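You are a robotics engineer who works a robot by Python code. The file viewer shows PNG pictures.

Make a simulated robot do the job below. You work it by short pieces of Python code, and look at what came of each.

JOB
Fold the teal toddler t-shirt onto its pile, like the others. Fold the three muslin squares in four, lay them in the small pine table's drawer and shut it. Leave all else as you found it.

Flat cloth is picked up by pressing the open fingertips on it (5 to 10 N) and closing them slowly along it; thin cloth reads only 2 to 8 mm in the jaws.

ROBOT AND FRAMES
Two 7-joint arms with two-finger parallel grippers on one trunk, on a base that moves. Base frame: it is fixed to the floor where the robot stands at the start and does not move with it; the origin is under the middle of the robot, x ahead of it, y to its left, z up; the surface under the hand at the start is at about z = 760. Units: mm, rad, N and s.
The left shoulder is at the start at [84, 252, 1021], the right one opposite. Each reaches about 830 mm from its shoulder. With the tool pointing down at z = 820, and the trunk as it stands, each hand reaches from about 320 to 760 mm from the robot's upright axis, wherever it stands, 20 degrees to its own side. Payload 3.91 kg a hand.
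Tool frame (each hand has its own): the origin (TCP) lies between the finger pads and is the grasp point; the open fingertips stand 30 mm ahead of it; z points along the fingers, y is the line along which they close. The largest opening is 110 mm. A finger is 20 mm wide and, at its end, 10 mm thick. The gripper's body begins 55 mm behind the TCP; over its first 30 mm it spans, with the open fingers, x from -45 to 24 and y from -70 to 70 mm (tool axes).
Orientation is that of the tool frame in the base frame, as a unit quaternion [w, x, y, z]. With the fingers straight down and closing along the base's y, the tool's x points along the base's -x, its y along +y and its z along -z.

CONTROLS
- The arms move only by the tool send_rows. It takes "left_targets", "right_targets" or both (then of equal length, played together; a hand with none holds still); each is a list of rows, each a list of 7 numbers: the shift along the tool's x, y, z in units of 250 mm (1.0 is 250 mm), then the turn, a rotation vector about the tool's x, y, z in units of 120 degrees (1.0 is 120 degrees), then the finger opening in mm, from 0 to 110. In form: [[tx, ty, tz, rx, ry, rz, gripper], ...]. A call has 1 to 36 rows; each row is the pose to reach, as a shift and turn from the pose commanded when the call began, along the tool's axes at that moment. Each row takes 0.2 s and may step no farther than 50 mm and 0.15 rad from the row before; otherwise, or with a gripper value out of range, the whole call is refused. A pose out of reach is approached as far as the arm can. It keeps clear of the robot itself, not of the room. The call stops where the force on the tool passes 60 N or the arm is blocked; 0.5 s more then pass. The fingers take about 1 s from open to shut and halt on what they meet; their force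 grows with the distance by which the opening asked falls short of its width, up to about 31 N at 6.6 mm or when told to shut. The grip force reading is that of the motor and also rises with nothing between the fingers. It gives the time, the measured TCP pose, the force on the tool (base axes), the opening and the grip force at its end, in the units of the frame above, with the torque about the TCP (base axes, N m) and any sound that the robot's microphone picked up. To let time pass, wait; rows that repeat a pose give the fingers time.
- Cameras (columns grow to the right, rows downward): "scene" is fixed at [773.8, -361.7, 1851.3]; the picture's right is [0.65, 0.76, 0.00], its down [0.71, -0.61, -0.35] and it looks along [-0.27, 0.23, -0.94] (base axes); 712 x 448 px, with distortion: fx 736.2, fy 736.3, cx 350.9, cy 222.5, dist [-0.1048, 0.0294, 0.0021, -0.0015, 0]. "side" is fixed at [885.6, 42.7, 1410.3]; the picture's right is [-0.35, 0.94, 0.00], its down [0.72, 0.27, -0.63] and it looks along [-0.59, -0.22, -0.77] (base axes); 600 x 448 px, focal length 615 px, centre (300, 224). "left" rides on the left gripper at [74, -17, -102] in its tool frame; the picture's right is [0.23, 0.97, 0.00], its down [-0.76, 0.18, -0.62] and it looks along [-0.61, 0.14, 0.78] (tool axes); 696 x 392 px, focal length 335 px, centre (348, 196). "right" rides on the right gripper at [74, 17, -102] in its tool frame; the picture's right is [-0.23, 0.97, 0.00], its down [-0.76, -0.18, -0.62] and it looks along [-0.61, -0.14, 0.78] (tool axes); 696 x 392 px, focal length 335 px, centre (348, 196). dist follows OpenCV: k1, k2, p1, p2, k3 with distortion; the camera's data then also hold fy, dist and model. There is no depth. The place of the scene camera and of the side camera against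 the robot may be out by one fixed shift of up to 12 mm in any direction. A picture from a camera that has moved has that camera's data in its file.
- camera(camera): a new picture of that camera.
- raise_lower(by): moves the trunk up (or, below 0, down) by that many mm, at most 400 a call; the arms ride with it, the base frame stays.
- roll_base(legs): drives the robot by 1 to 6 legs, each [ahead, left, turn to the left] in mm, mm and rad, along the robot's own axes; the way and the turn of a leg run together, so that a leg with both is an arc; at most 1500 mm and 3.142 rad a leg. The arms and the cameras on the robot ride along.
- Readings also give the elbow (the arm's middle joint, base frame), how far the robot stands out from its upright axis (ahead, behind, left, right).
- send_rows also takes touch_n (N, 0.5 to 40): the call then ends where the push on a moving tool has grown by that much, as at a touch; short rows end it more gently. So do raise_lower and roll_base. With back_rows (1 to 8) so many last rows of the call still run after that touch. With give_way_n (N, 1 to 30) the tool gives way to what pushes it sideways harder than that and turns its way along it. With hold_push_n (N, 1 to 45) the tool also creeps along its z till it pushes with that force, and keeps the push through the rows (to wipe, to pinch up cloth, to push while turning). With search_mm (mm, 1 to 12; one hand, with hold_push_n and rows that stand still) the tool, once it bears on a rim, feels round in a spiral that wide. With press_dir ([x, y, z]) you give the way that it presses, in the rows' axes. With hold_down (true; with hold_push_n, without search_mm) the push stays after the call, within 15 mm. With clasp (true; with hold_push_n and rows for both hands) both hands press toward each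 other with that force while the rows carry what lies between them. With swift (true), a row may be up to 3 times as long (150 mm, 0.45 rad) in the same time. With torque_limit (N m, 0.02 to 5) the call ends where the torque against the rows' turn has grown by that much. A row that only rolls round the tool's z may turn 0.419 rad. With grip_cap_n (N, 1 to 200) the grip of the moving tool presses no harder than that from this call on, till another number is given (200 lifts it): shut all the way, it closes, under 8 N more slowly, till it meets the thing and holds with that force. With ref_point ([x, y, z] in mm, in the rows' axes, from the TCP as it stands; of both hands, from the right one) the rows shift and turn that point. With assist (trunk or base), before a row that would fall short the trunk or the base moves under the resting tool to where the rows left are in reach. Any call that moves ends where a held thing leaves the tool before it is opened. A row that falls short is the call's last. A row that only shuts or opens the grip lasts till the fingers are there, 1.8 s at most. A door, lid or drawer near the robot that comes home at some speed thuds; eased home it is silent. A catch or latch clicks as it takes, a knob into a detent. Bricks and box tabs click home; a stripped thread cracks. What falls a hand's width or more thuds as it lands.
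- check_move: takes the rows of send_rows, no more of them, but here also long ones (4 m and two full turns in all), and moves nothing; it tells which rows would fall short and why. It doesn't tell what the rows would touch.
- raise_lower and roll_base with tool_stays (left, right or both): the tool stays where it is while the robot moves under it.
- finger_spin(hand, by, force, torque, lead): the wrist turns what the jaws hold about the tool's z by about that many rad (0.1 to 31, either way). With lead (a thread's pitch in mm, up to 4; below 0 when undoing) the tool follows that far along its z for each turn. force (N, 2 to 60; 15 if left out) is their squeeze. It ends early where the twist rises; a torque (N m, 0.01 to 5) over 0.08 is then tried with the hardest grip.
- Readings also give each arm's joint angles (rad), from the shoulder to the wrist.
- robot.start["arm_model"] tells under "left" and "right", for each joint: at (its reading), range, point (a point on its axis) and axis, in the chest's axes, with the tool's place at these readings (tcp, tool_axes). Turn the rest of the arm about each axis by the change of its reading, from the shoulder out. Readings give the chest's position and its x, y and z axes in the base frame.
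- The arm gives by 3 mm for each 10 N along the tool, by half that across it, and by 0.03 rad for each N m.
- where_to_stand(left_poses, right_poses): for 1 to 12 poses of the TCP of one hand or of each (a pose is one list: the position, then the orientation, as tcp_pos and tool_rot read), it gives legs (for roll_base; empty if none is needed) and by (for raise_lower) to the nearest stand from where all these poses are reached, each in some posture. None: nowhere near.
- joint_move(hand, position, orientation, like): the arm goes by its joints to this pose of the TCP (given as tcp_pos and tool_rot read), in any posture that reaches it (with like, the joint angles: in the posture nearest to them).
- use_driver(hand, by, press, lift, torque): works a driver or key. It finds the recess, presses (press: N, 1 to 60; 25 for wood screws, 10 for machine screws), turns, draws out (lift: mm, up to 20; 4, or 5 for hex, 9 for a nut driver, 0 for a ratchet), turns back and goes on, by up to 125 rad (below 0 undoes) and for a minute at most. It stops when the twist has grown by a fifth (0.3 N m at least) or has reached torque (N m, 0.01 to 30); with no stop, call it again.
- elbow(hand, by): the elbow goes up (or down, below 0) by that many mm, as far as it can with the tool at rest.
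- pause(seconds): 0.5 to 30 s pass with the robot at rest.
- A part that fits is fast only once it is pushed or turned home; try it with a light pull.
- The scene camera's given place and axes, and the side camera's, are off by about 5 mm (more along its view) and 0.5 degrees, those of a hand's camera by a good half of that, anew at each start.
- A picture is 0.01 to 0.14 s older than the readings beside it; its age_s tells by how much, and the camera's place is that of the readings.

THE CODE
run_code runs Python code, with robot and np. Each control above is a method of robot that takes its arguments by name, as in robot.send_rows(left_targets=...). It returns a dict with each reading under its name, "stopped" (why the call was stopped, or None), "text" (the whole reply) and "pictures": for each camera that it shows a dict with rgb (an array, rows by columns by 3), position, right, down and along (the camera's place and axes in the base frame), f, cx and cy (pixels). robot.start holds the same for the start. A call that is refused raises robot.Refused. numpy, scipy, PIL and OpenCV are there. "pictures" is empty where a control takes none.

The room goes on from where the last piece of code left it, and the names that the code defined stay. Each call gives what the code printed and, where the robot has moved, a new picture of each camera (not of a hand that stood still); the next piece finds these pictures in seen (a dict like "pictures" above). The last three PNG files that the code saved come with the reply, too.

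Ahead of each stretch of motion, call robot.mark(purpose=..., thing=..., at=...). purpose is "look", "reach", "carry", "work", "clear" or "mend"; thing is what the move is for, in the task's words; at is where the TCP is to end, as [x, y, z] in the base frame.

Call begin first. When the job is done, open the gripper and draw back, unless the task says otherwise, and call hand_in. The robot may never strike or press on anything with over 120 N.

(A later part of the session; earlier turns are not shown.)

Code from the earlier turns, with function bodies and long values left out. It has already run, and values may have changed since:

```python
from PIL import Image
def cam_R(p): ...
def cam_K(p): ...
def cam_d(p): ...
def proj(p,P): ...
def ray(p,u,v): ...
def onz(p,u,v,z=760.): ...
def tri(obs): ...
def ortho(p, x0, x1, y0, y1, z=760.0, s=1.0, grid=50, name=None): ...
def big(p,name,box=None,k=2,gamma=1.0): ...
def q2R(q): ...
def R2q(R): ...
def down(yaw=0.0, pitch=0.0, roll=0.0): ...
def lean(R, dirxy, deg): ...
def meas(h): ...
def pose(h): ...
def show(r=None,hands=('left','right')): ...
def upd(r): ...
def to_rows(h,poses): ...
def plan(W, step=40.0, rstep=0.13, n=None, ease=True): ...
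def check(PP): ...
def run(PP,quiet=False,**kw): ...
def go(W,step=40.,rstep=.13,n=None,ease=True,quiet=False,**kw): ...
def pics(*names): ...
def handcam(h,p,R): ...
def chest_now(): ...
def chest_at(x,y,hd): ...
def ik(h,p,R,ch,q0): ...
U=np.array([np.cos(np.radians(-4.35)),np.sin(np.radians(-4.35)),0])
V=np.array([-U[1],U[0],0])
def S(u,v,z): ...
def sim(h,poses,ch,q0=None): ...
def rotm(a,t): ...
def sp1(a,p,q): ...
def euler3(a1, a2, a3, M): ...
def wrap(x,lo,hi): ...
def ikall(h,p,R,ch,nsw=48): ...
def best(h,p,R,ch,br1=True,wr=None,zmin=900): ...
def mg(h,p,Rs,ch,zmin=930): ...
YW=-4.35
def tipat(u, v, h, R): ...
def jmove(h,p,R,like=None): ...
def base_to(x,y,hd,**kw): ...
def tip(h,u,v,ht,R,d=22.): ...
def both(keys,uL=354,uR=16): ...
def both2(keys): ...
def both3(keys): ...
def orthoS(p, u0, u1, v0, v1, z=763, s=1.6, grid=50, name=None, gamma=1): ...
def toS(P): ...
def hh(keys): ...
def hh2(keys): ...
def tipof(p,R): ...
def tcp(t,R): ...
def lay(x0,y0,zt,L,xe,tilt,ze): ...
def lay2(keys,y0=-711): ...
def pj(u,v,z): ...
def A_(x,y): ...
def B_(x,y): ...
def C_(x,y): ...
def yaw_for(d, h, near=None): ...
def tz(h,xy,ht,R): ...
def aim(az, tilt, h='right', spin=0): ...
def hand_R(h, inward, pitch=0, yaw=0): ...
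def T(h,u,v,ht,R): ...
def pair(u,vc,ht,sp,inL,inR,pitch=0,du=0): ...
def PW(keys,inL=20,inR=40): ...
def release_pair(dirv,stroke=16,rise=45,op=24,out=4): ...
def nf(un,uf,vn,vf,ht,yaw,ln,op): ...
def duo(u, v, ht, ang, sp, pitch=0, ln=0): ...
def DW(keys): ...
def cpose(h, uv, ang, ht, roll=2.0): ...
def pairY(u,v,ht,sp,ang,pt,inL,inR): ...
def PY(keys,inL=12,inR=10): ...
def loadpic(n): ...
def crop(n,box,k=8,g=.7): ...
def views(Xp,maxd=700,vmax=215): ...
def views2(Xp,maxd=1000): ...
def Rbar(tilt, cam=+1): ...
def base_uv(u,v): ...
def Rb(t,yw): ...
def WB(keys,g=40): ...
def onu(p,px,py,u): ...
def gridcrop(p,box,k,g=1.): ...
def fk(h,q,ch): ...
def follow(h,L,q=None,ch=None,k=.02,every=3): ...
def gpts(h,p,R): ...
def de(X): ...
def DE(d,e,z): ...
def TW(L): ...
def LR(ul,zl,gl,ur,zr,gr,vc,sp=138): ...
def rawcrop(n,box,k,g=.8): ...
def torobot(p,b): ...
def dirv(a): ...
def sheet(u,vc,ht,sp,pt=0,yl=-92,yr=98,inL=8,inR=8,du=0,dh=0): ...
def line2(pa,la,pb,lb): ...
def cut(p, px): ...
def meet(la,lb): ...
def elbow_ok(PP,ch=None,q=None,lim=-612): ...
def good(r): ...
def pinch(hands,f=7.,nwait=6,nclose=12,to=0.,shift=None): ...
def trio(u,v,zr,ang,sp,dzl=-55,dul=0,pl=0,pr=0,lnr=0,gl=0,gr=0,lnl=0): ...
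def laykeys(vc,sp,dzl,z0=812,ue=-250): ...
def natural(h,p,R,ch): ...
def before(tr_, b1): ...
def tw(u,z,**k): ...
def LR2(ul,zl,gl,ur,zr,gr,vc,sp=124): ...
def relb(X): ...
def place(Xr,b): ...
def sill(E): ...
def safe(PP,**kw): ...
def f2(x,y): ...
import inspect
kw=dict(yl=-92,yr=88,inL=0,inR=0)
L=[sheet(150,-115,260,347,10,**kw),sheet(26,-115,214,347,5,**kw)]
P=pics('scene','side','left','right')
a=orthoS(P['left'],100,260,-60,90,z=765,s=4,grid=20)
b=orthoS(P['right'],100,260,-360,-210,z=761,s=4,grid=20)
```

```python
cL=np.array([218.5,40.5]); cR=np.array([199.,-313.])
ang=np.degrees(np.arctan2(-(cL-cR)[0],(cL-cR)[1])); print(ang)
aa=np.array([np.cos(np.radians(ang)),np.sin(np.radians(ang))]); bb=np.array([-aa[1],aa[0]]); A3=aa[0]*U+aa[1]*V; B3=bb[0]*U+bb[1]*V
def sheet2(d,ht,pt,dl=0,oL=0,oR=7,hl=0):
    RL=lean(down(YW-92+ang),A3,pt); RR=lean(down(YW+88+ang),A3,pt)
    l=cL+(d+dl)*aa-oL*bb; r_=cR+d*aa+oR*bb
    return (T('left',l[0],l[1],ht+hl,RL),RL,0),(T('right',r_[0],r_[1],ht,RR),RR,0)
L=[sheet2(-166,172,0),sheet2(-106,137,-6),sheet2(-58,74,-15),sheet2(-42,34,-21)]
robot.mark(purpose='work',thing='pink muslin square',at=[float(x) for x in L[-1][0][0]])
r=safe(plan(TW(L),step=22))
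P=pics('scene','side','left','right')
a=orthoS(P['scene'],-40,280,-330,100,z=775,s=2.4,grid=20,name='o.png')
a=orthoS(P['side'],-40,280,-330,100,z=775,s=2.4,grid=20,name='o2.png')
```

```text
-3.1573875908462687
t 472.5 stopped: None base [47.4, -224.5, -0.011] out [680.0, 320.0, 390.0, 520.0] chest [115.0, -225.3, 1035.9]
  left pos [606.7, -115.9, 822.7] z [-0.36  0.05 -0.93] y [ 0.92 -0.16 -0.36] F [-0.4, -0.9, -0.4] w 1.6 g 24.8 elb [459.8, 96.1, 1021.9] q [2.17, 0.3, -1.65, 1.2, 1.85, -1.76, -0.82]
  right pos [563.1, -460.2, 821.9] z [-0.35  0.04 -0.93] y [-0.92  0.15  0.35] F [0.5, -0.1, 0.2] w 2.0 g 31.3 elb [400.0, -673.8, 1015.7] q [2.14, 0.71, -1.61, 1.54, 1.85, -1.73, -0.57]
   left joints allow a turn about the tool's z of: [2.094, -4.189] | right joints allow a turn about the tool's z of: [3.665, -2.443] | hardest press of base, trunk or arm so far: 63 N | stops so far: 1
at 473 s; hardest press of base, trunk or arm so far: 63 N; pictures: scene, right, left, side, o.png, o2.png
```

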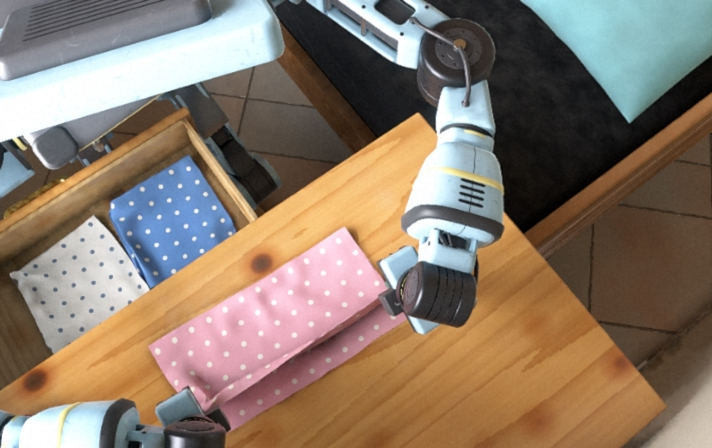

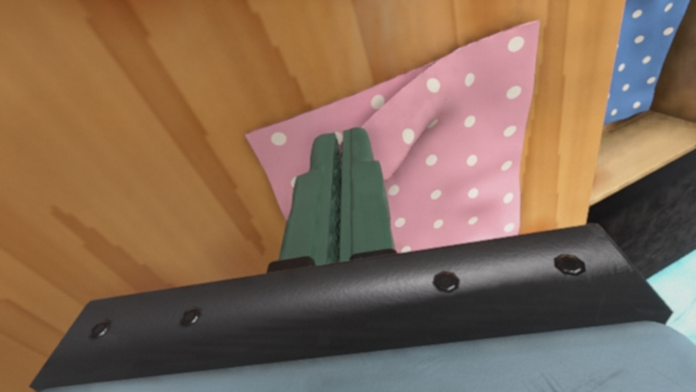

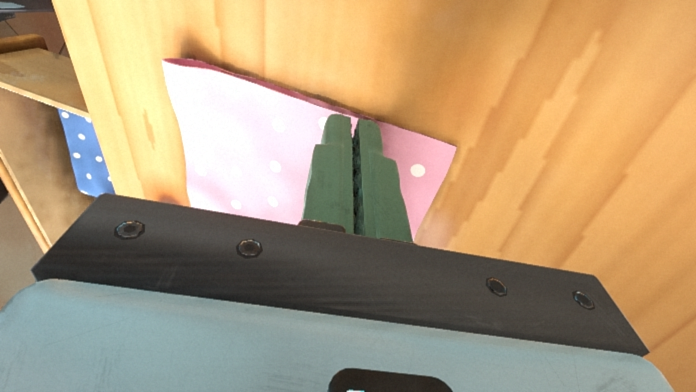

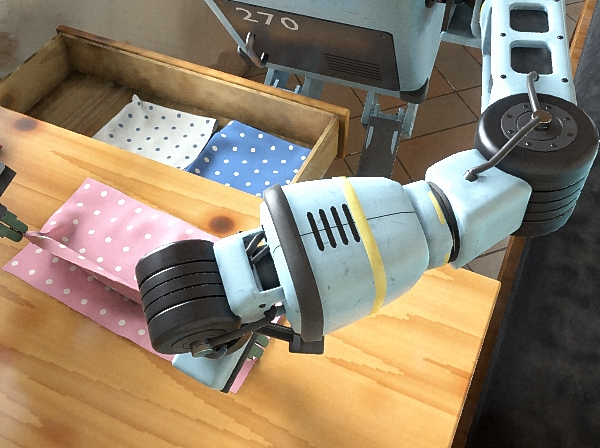

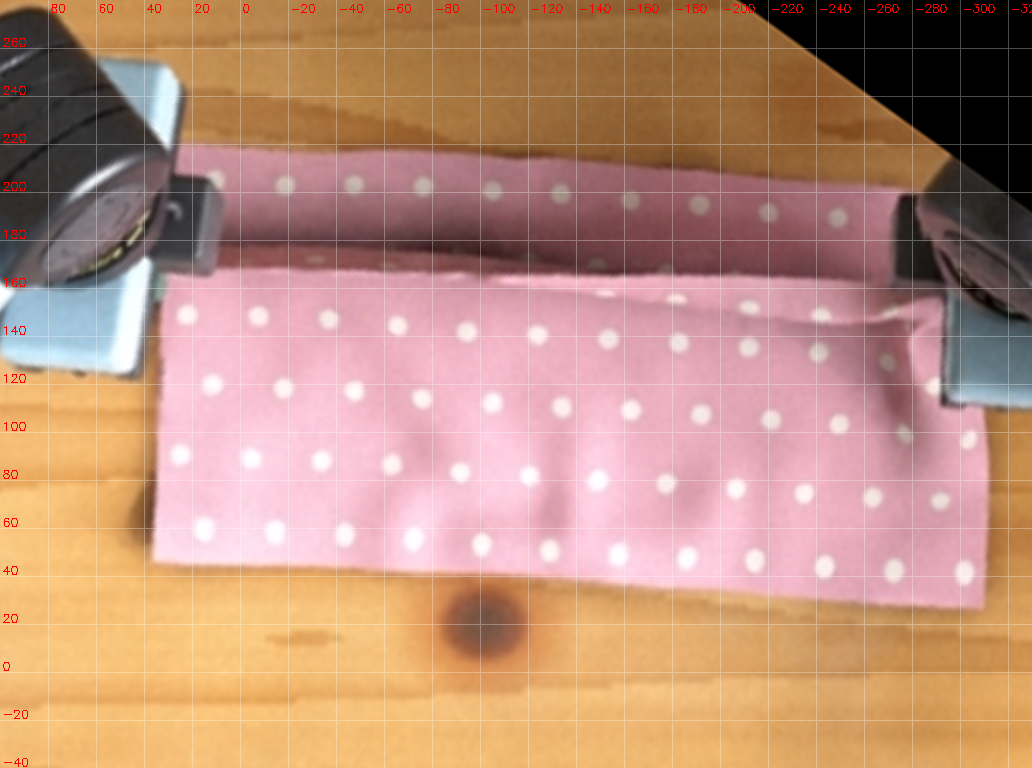

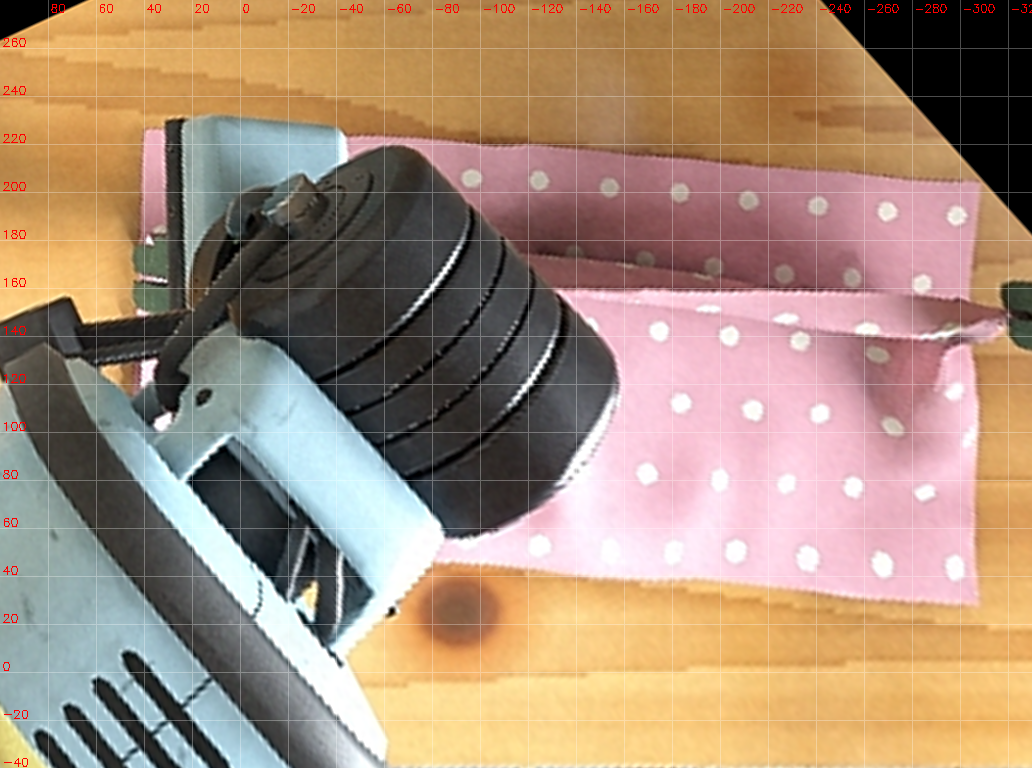

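```python
Image.fromarray(P['side']['rgb'][200:340,0:180]).resize((1260,980),Image.BICUBIC).save('sd.png')
Image.fromarray(P['scene']['rgb'][270:440,180:420]).resize((1440,1020),Image.BICUBIC).save('sc.png')
Image.fromarray(np.vstack([P['right']['rgb'][0:260,220:560],(255*(P['left']['rgb'][30:260,140:480]/255.)**3).astype(np.uint8)])).resize((850,1225),Image.BICUBIC).save('h.png')
```

```text
at 473 s; hardest press of base, trunk or arm so far: 63 N; pictures: sd.png, sc.png, h.png
```

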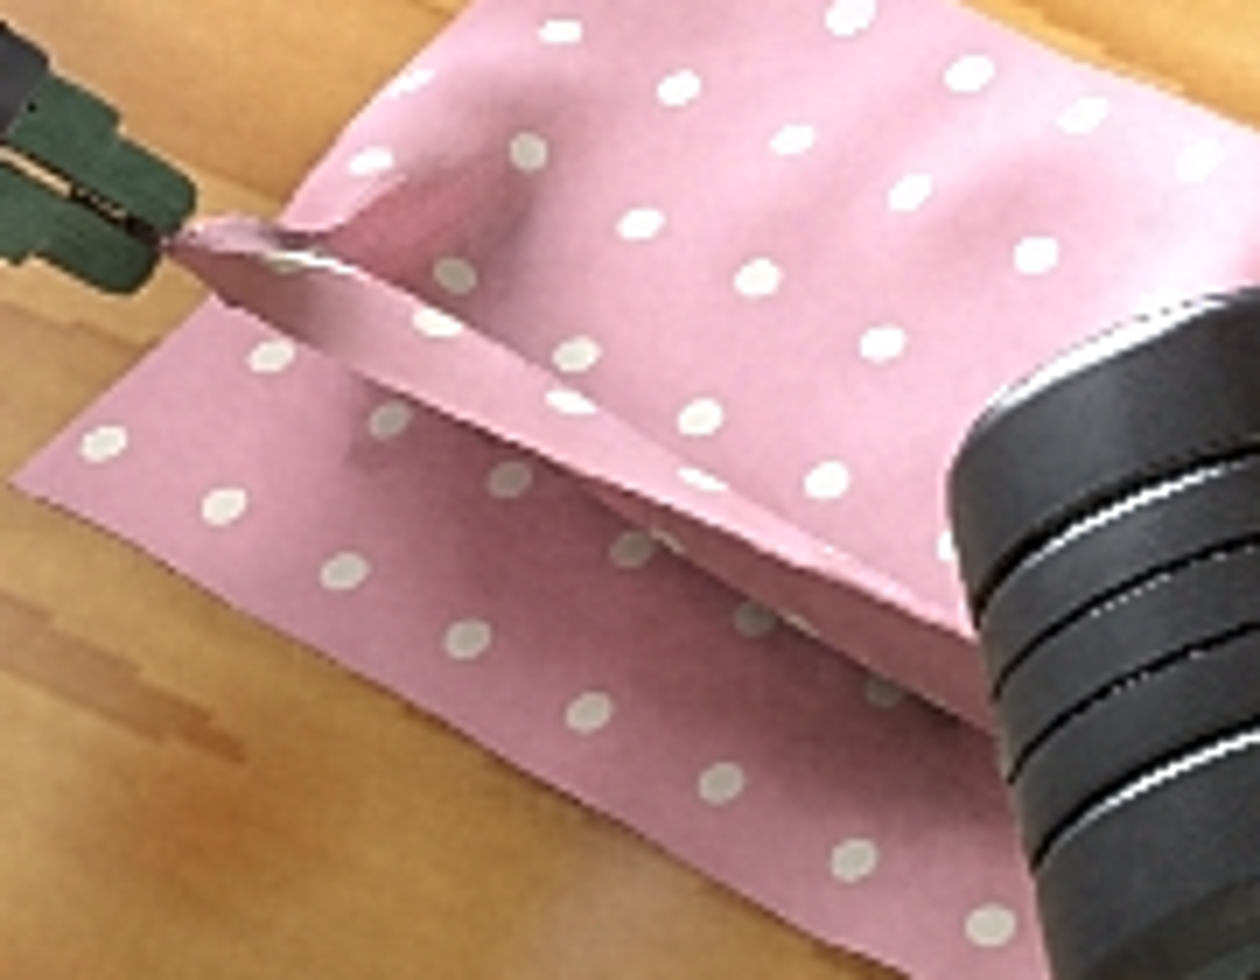

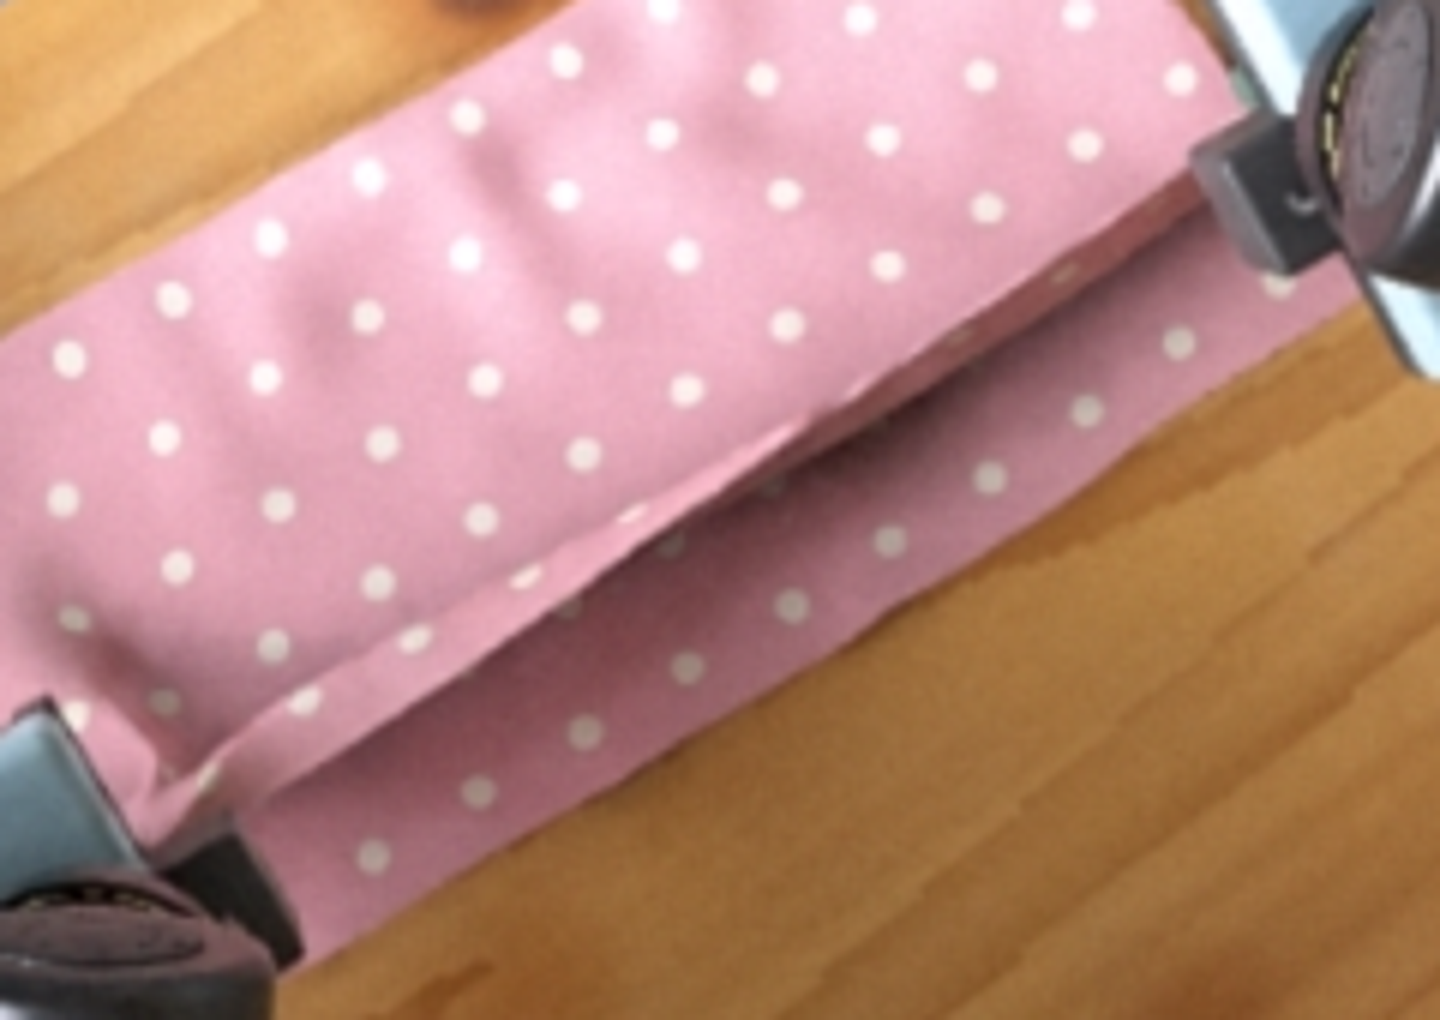

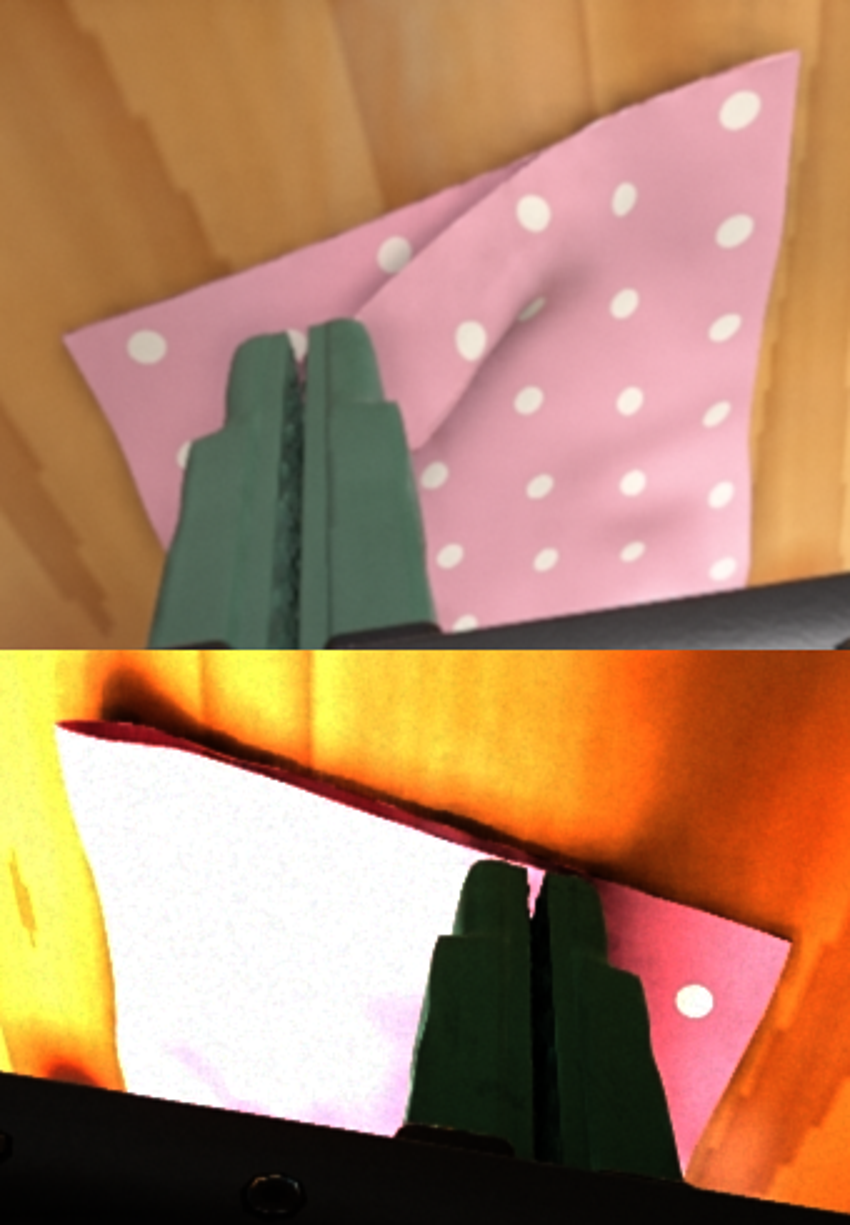

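```python
def z2(x,y,s,ox,oy): return ((x+.5)/s-.5+ox,(y+.5)/s-.5+oy)
for nm,a,b in [('r3',(372,160),(470,340)),('r4',(410,80),(533,212)),('r5',(560,30),(623,198)),('r3b',(455,275),(433,475)),('r12',(103,443),(147,347))]:
    X,e=tri([(P['side'],*z2(*a,7,0,200)),(P['right'],*z2(*b,2.5,220,0))]); print(nm,toS(X).round(1),e)
for nm,a,b in [('r3b',(455,275),(162,702)),('r3c',(575,353),(272,646)),('r1b',(437,322),(305,702)),('r1c',(568,402),(414,638)),('r1d',(703,478),(526,575)),('r1a',(295,260),(207,776)),('r12b',(225,506),(372,856))]:
    X,e=tri([(P['side'],*z2(*a,7,0,200)),(P['scene'],*z2(*b,6,180,270))]); print(nm,toS(X).round(1),e)
for h in('left','right'):
    p,R=meas(h); t=tipof(p,R); print(h,toS(t))
im=(255*(P['left']['rgb']/255.)**8).astype(np.uint8); Image.fromarray(np.stack([im[30:260,140:480,1]]*3,-1)).resize((1020,690),Image.BICUBIC).save('h.png')
```

```text
r3 [ 124.7 -288.2  785.9] [array([-0.9,  1.5]), array([ 4.4, -0.7])]
r4 [ 100.6 -302.6  775.7] [array([-0.8,  1.8]), array([ 5.1, -1.2])]
r5 [  72.8 -291.3  766.3] [array([-0.7,  2. ]), array([ 5.5, -1.4])]
r3b [ 139.3 -258.6  783.4] [array([-1.1,  1.7]), array([ 4.4, -0.6])]
r12 [ 185.6 -307.7  764. ] [array([0., 0.]), array([-0.1,  0. ])]
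r3b [ 127.6 -271.3  767.2] [array([ 0.5, -0.3]), array([0.1, 0.5])]
r3c [ 131.  -242.3  762.9] [array([ 0.5, -0.3]), array([0.1, 0.5])]
r1b [ 155.  -241.2  801.4] [array([ 0.4, -0.2]), array([0.1, 0.4])]
r1c [ 157.  -212.2  796.9] [array([ 0.6, -0.4]), array([0.2, 0.6])]
r1d [ 159.6 -182.1  794.7] [array([ 0.5, -0.3]), array([0.1, 0.5])]
r1a [ 157.  -269.   806.8] [array([ 0.4, -0.3]), array([0.1, 0.4])]
r12b [ 197.5 -249.4  799.6] [array([ 3.1, -2.5]), array([0.9, 3.1])]
left [176.2303628   43.57145929 794.70158704]
right [ 158.9824588  -303.19973101  793.85566487]
at 473 s; hardest press of base, trunk or arm so far: 63 N; pictures: h.png
```

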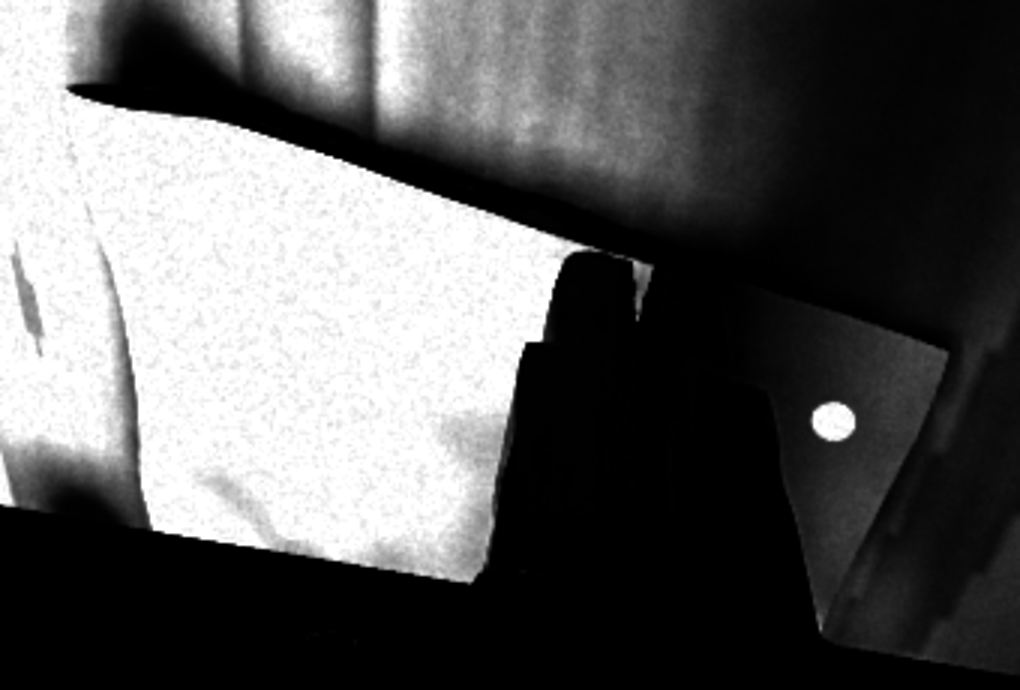

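```python
L=[sheet2(-32,19,-27,dl=5),sheet2(-29,9,-31,dl=5)]
PP=plan(TW(L),step=10); print(check(PP))
r=safe(PP)
P=pics('scene','side')
Image.fromarray(P['side']['rgb'][200:340,0:180]).resize((1260,980),Image.BICUBIC).save('sd.png')
a=orthoS(P['scene'],-40,280,-330,100,z=768,s=2.4,grid=20,name='o.png')
```

```text
every row is in reach
t 474.1 stopped: None base [47.4, -224.5, -0.011] out [740.0, 320.0, 320.0, 480.0] chest [114.9, -225.4, 1035.9]
  left pos [629.2, -118.8, 796.1] z [-0.51  0.07 -0.86] y [ 0.84 -0.15 -0.52] F [-0.3, -0.7, 0.2] w 1.6 g 24.8 elb [466.2, 30.1, 997.0] q [2.1, 0.11, -1.67, 0.75, 1.87, -1.91, -1.05]
  right pos [580.7, -462.7, 794.8] z [-0.51  0.06 -0.86] y [-0.85  0.15  0.51] F [0.5, 0.1, 0.4] w 2.0 g 31.5 elb [420.0, -641.1, 996.0] q [2.08, 0.6, -1.62, 1.27, 1.91, -1.83, -0.71]
   left joints allow a turn about the tool's z of: [1.92, -4.189] | right joints allow a turn about the tool's z of: [3.84, -2.269] | hardest press of base, trunk or arm so far: 63 N | stops so far: 1
at 474 s; hardest press of base, trunk or arm so far: 63 N; pictures: scene, right, left, side, sd.png, o.png
```

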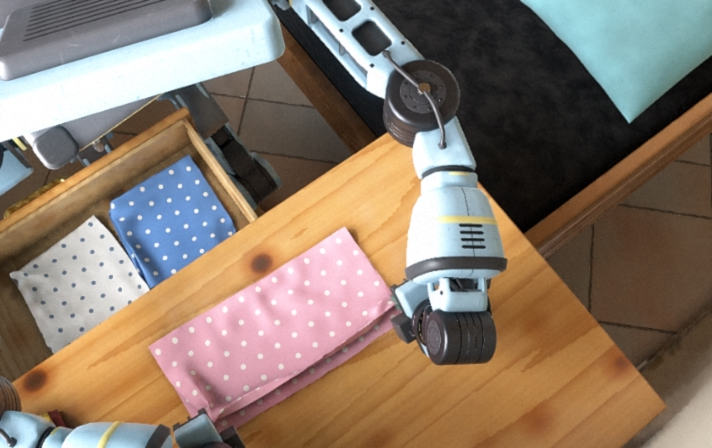

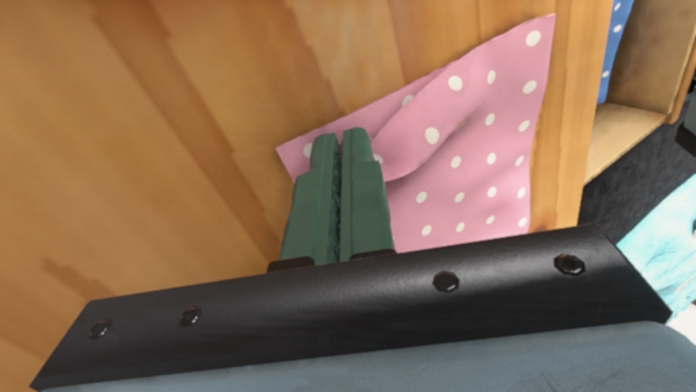

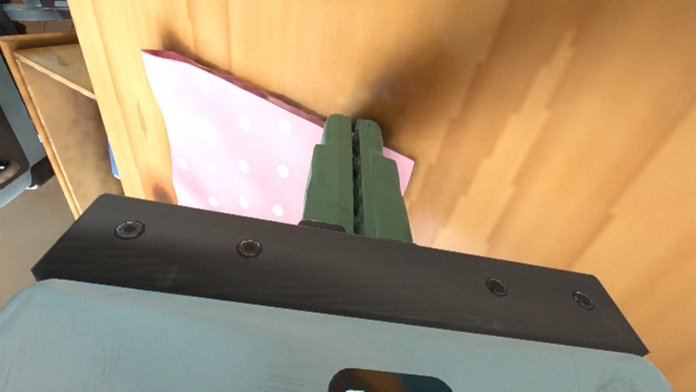

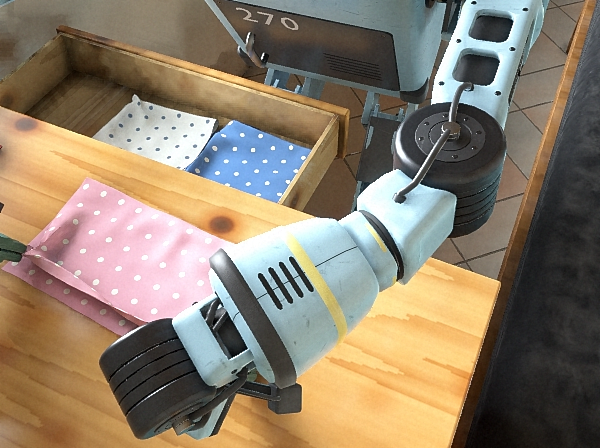

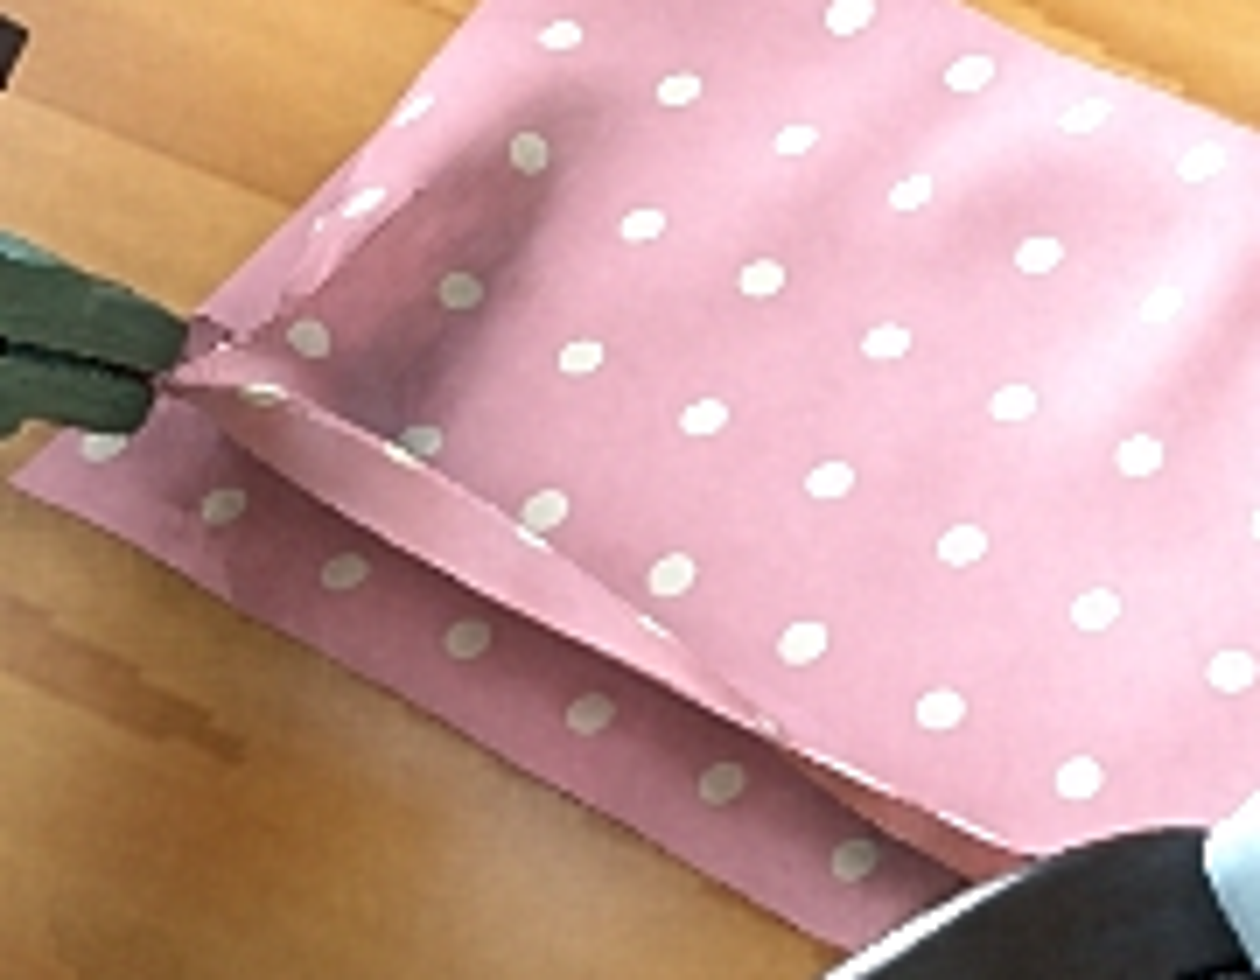

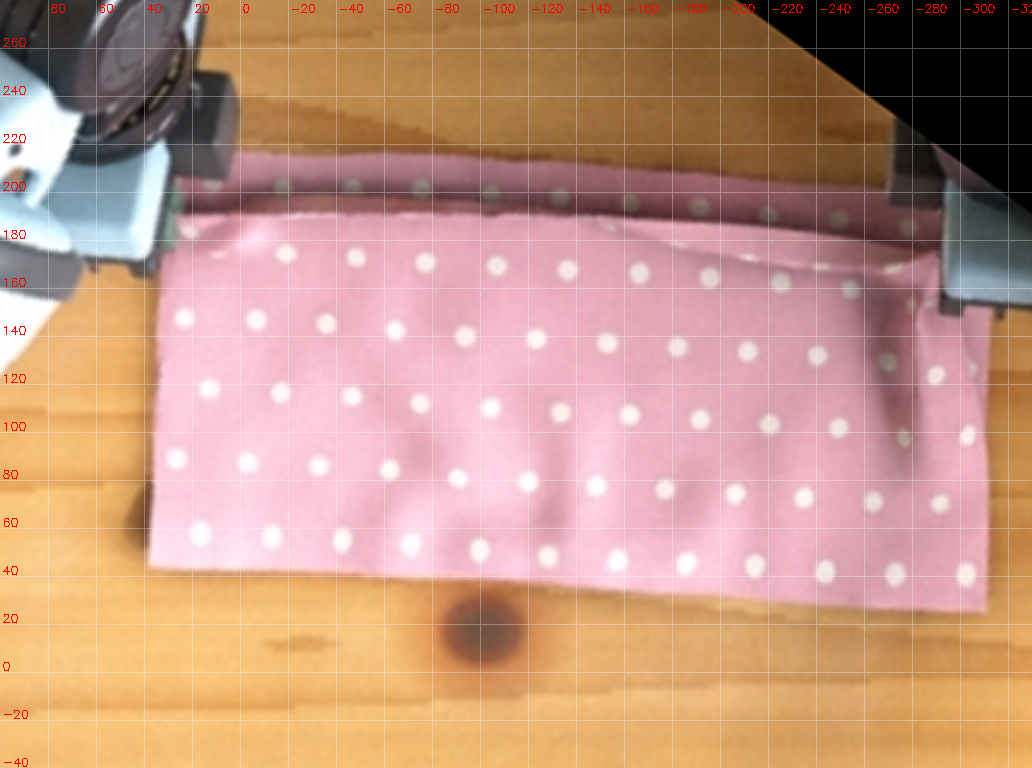

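```python
W={}
for h in('left','right'):
    p,R=pose(h); t=tipof(p,R); o=(B3 if h=='left' else -B3)
    R2=lean(R,A3,14)
    W[h]=[(tcp(t+A3*7+[0,0,2],R),R,0),(tcp(t+A3*19+[0,0,7],R),R,24),(tcp(t+A3*34+[0,0,9],R),R,24),(tcp(t+A3*42+[0,0,48],R2),R2,28)]
PP=plan(W,step=11,ease=False); print(check(PP))
robot.mark(purpose='clear',thing='pink muslin square',at=[float(x) for x in W['left'][-1][0]])
r=safe(PP)
P=pics('scene','side','left','right')
a=orthoS(P['scene'],-40,280,-330,100,z=765,s=2.4,grid=20,name='o.png')
```

```text
left hand would fall short: row 4 (row 4: joint 6 at its end (1 is at the shoulder); short by 8.0 mm and 0.0 rad; another posture of the arm reaches the last pose; with assist the robot looks for a place from which the rows are in reach)
NOT RUN: left hand would fall short: row 4 (row 4: joint 6 at its end (1 is at the shoulder); short by 8.0 mm and 0.0 rad; another posture of the arm reaches the last pose; with assist the robot looks for a place from which the rows are in reach)
at 474 s; hardest press of base, trunk or arm so far: 63 N; pictures: scene, side, o.png
```

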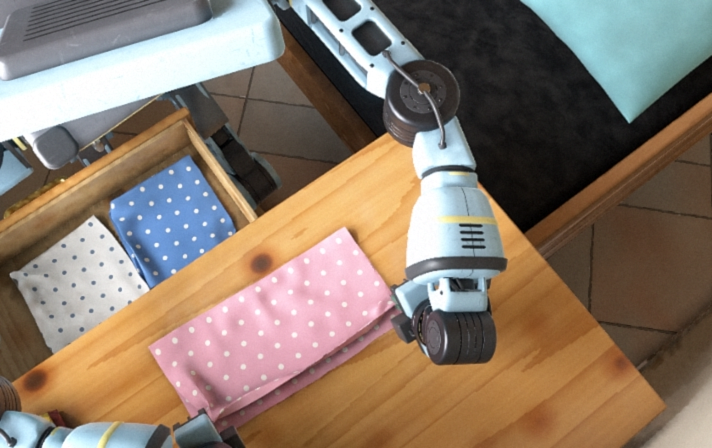

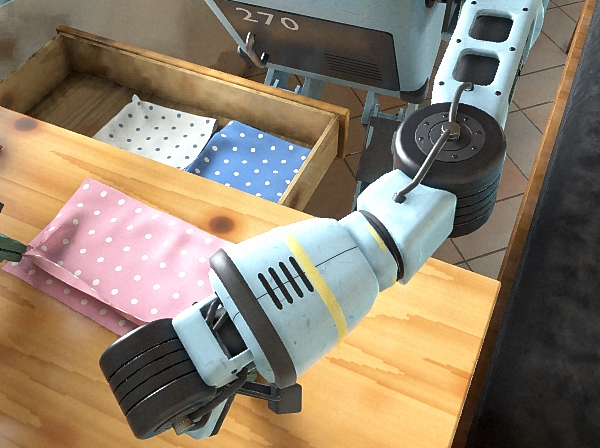

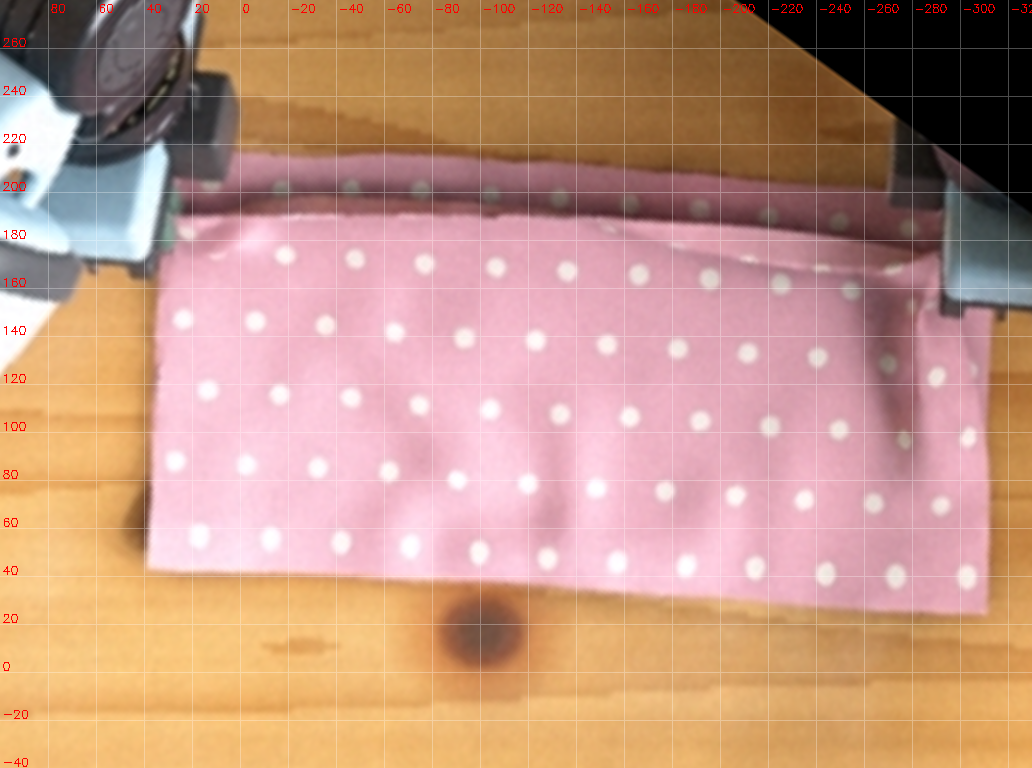

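```python
W={}
for h in('left','right'):
    p,R=pose(h); t=tipof(p,R)
    R1=lean(R,A3,5); R2=lean(R,A3,11); R3=lean(R,A3,24)
    W[h]=[(tcp(t+A3*7+[0,0,2],R),R,0),(tcp(t+A3*19+[0,0,6],R1),R1,24),(tcp(t+A3*34+[0,0,7],R2),R2,24),(tcp(t+A3*42+[0,0,48],R3),R3,28)]
PP=plan(W,step=11,ease=False); print(check(PP))
robot.mark(purpose='clear',thing='pink muslin square',at=[float(x) for x in W['left'][-1][0]])
r=safe(PP)
P=pics('scene','side','left','right')
a=orthoS(P['scene'],-40,280,-330,100,z=765,s=2.4,grid=20,name='o.png')
```

```text
every row is in reach
t 476.4 stopped: None base [47.4, -224.5, -0.011] out [690.0, 320.0, 380.0, 510.0] chest [115.0, -225.3, 1036.5]
  left pos [658.6, -122.4, 847.7] z [-0.12  0.02 -0.99] y [ 0.98 -0.16 -0.12] F [-0.3, -0.7, -0.6] w 27.3 g 0.0 elb [460.8, 90.1, 1043.0] q [2.23, 0.29, -1.65, 1.16, 1.73, -1.63, -0.86]
  right pos [610.7, -466.1, 846.8] z [-0.12  0.01 -0.99] y [-0.98  0.16  0.12] F [0.3, 0.0, 0.1] w 27.2 g 0.1 elb [401.0, -671.8, 1034.0] q [2.2, 0.7, -1.59, 1.53, 1.69, -1.64, -0.59]
   left joints allow a turn about the tool's z of: [2.094, -3.84] | right joints allow a turn about the tool's z of: [3.665, -2.269] | hardest press of base, trunk or arm so far: 63 N | stops so far: 1
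at 476 s; hardest press of base, trunk or arm so far: 63 N; pictures: scene, right, left, side, o.png
```

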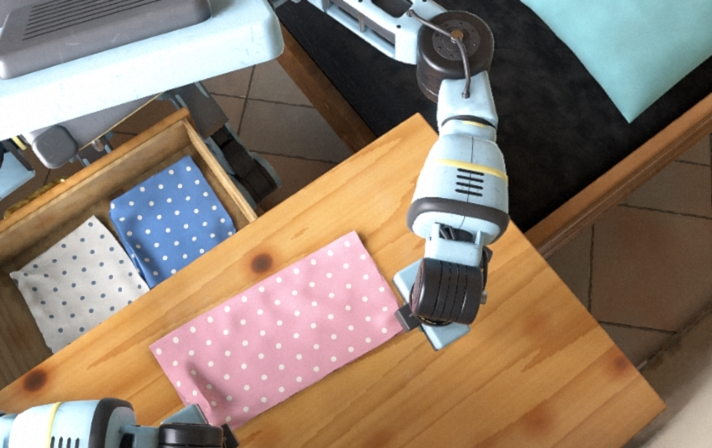

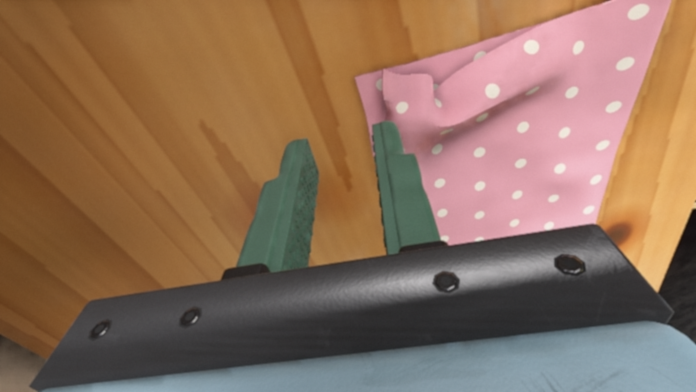

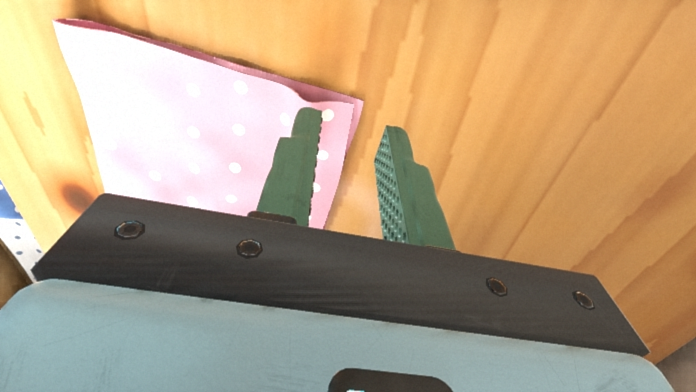

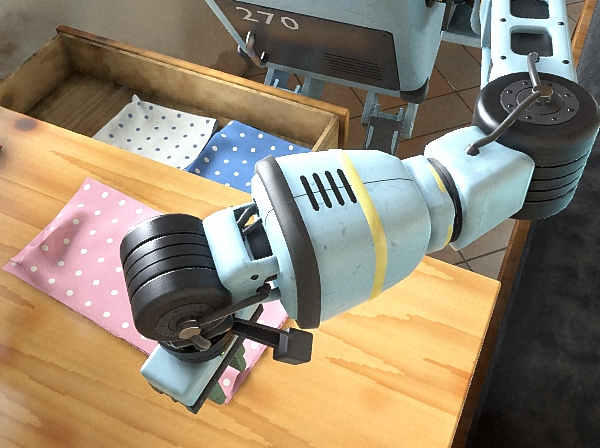

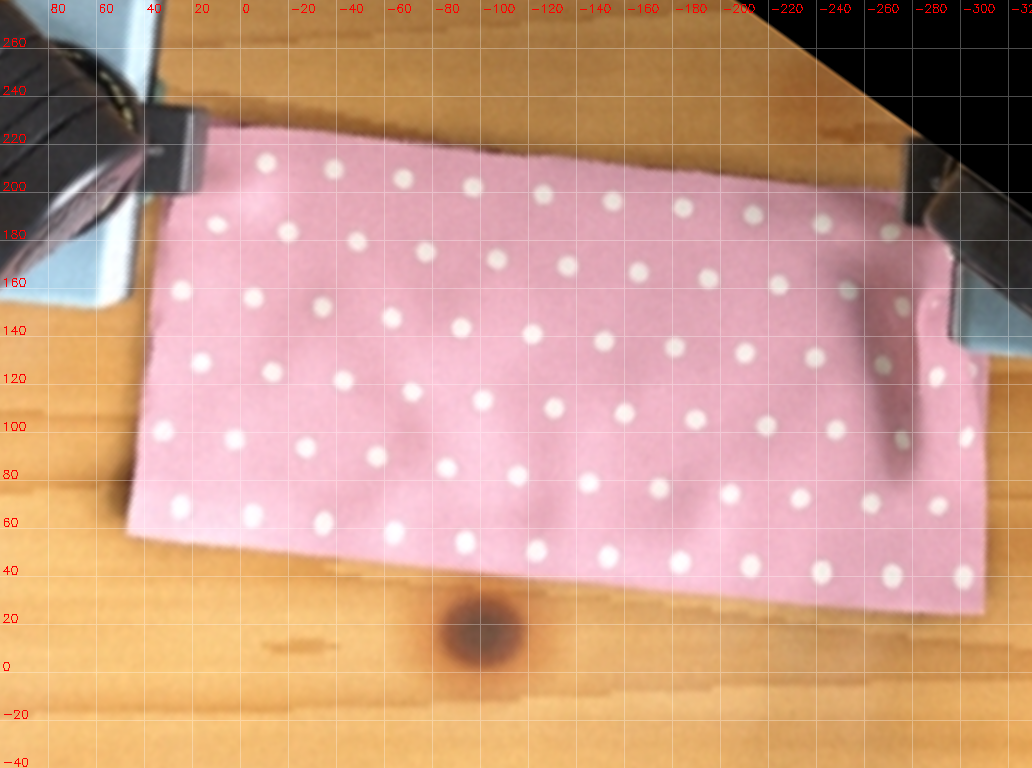

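```python
a=orthoS(P['left'],20,260,-80,70,z=766,s=3.2,grid=20,gamma=2)
b=orthoS(P['right'],20,260,-340,-190,z=762,s=3.2,grid=20)
Image.fromarray(np.hstack([a,b])).save('o.png')
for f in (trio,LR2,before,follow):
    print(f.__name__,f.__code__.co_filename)
print(''.join(inspect.findsource(trio)[0]))
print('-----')
print(''.join(inspect.findsource(LR2)[0]))
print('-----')
print(''.join(inspect.findsource(before)[0]))
```

```text
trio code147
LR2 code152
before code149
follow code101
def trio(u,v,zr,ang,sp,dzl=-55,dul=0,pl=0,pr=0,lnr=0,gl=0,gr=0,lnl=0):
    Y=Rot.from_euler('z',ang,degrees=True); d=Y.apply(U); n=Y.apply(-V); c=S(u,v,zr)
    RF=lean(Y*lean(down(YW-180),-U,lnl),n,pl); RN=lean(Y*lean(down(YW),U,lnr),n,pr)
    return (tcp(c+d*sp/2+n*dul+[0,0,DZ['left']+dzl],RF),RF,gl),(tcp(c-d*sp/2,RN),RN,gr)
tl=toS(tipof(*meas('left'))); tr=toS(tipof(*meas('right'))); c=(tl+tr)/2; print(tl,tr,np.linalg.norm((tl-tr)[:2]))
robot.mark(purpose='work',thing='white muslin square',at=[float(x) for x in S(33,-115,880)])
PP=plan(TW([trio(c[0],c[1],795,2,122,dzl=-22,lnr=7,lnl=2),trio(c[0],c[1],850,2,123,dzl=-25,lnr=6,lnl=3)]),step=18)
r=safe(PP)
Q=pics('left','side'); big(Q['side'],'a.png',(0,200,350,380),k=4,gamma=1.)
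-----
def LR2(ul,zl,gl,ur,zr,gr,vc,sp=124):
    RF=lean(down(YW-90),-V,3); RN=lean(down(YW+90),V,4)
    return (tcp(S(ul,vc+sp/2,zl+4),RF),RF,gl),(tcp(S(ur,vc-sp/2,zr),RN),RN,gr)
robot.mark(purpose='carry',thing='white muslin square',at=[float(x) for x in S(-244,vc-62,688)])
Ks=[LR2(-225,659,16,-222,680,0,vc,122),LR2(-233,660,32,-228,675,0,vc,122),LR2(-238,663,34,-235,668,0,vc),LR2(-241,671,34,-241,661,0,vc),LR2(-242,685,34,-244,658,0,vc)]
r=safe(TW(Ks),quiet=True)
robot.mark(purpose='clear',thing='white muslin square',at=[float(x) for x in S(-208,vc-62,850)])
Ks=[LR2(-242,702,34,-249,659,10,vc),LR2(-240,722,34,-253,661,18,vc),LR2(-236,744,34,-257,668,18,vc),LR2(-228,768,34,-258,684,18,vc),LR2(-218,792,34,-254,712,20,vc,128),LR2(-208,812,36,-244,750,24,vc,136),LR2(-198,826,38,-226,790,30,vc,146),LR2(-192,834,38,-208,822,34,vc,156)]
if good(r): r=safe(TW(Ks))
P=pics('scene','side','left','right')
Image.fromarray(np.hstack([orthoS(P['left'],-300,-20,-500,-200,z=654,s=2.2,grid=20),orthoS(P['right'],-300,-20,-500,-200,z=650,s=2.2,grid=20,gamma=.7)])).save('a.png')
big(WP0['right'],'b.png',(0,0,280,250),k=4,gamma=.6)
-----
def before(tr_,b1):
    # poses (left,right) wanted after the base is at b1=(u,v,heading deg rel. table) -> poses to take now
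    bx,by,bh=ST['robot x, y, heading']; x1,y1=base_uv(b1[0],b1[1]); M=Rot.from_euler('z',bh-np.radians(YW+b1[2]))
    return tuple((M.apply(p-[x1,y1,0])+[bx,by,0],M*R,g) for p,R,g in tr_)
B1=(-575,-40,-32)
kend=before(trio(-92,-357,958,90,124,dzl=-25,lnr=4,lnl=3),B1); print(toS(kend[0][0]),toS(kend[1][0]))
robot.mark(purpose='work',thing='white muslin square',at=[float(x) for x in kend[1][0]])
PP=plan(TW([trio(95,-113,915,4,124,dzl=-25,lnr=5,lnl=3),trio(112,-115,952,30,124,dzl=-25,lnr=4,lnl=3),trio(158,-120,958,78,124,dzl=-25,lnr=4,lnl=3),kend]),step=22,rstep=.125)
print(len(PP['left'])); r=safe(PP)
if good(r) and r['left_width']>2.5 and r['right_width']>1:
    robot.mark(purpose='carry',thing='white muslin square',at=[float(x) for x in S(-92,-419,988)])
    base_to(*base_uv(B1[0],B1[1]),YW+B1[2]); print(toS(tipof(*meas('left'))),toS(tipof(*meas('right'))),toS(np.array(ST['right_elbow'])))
at 476 s; hardest press of base, trunk or arm so far: 63 N; pictures: o.png
```

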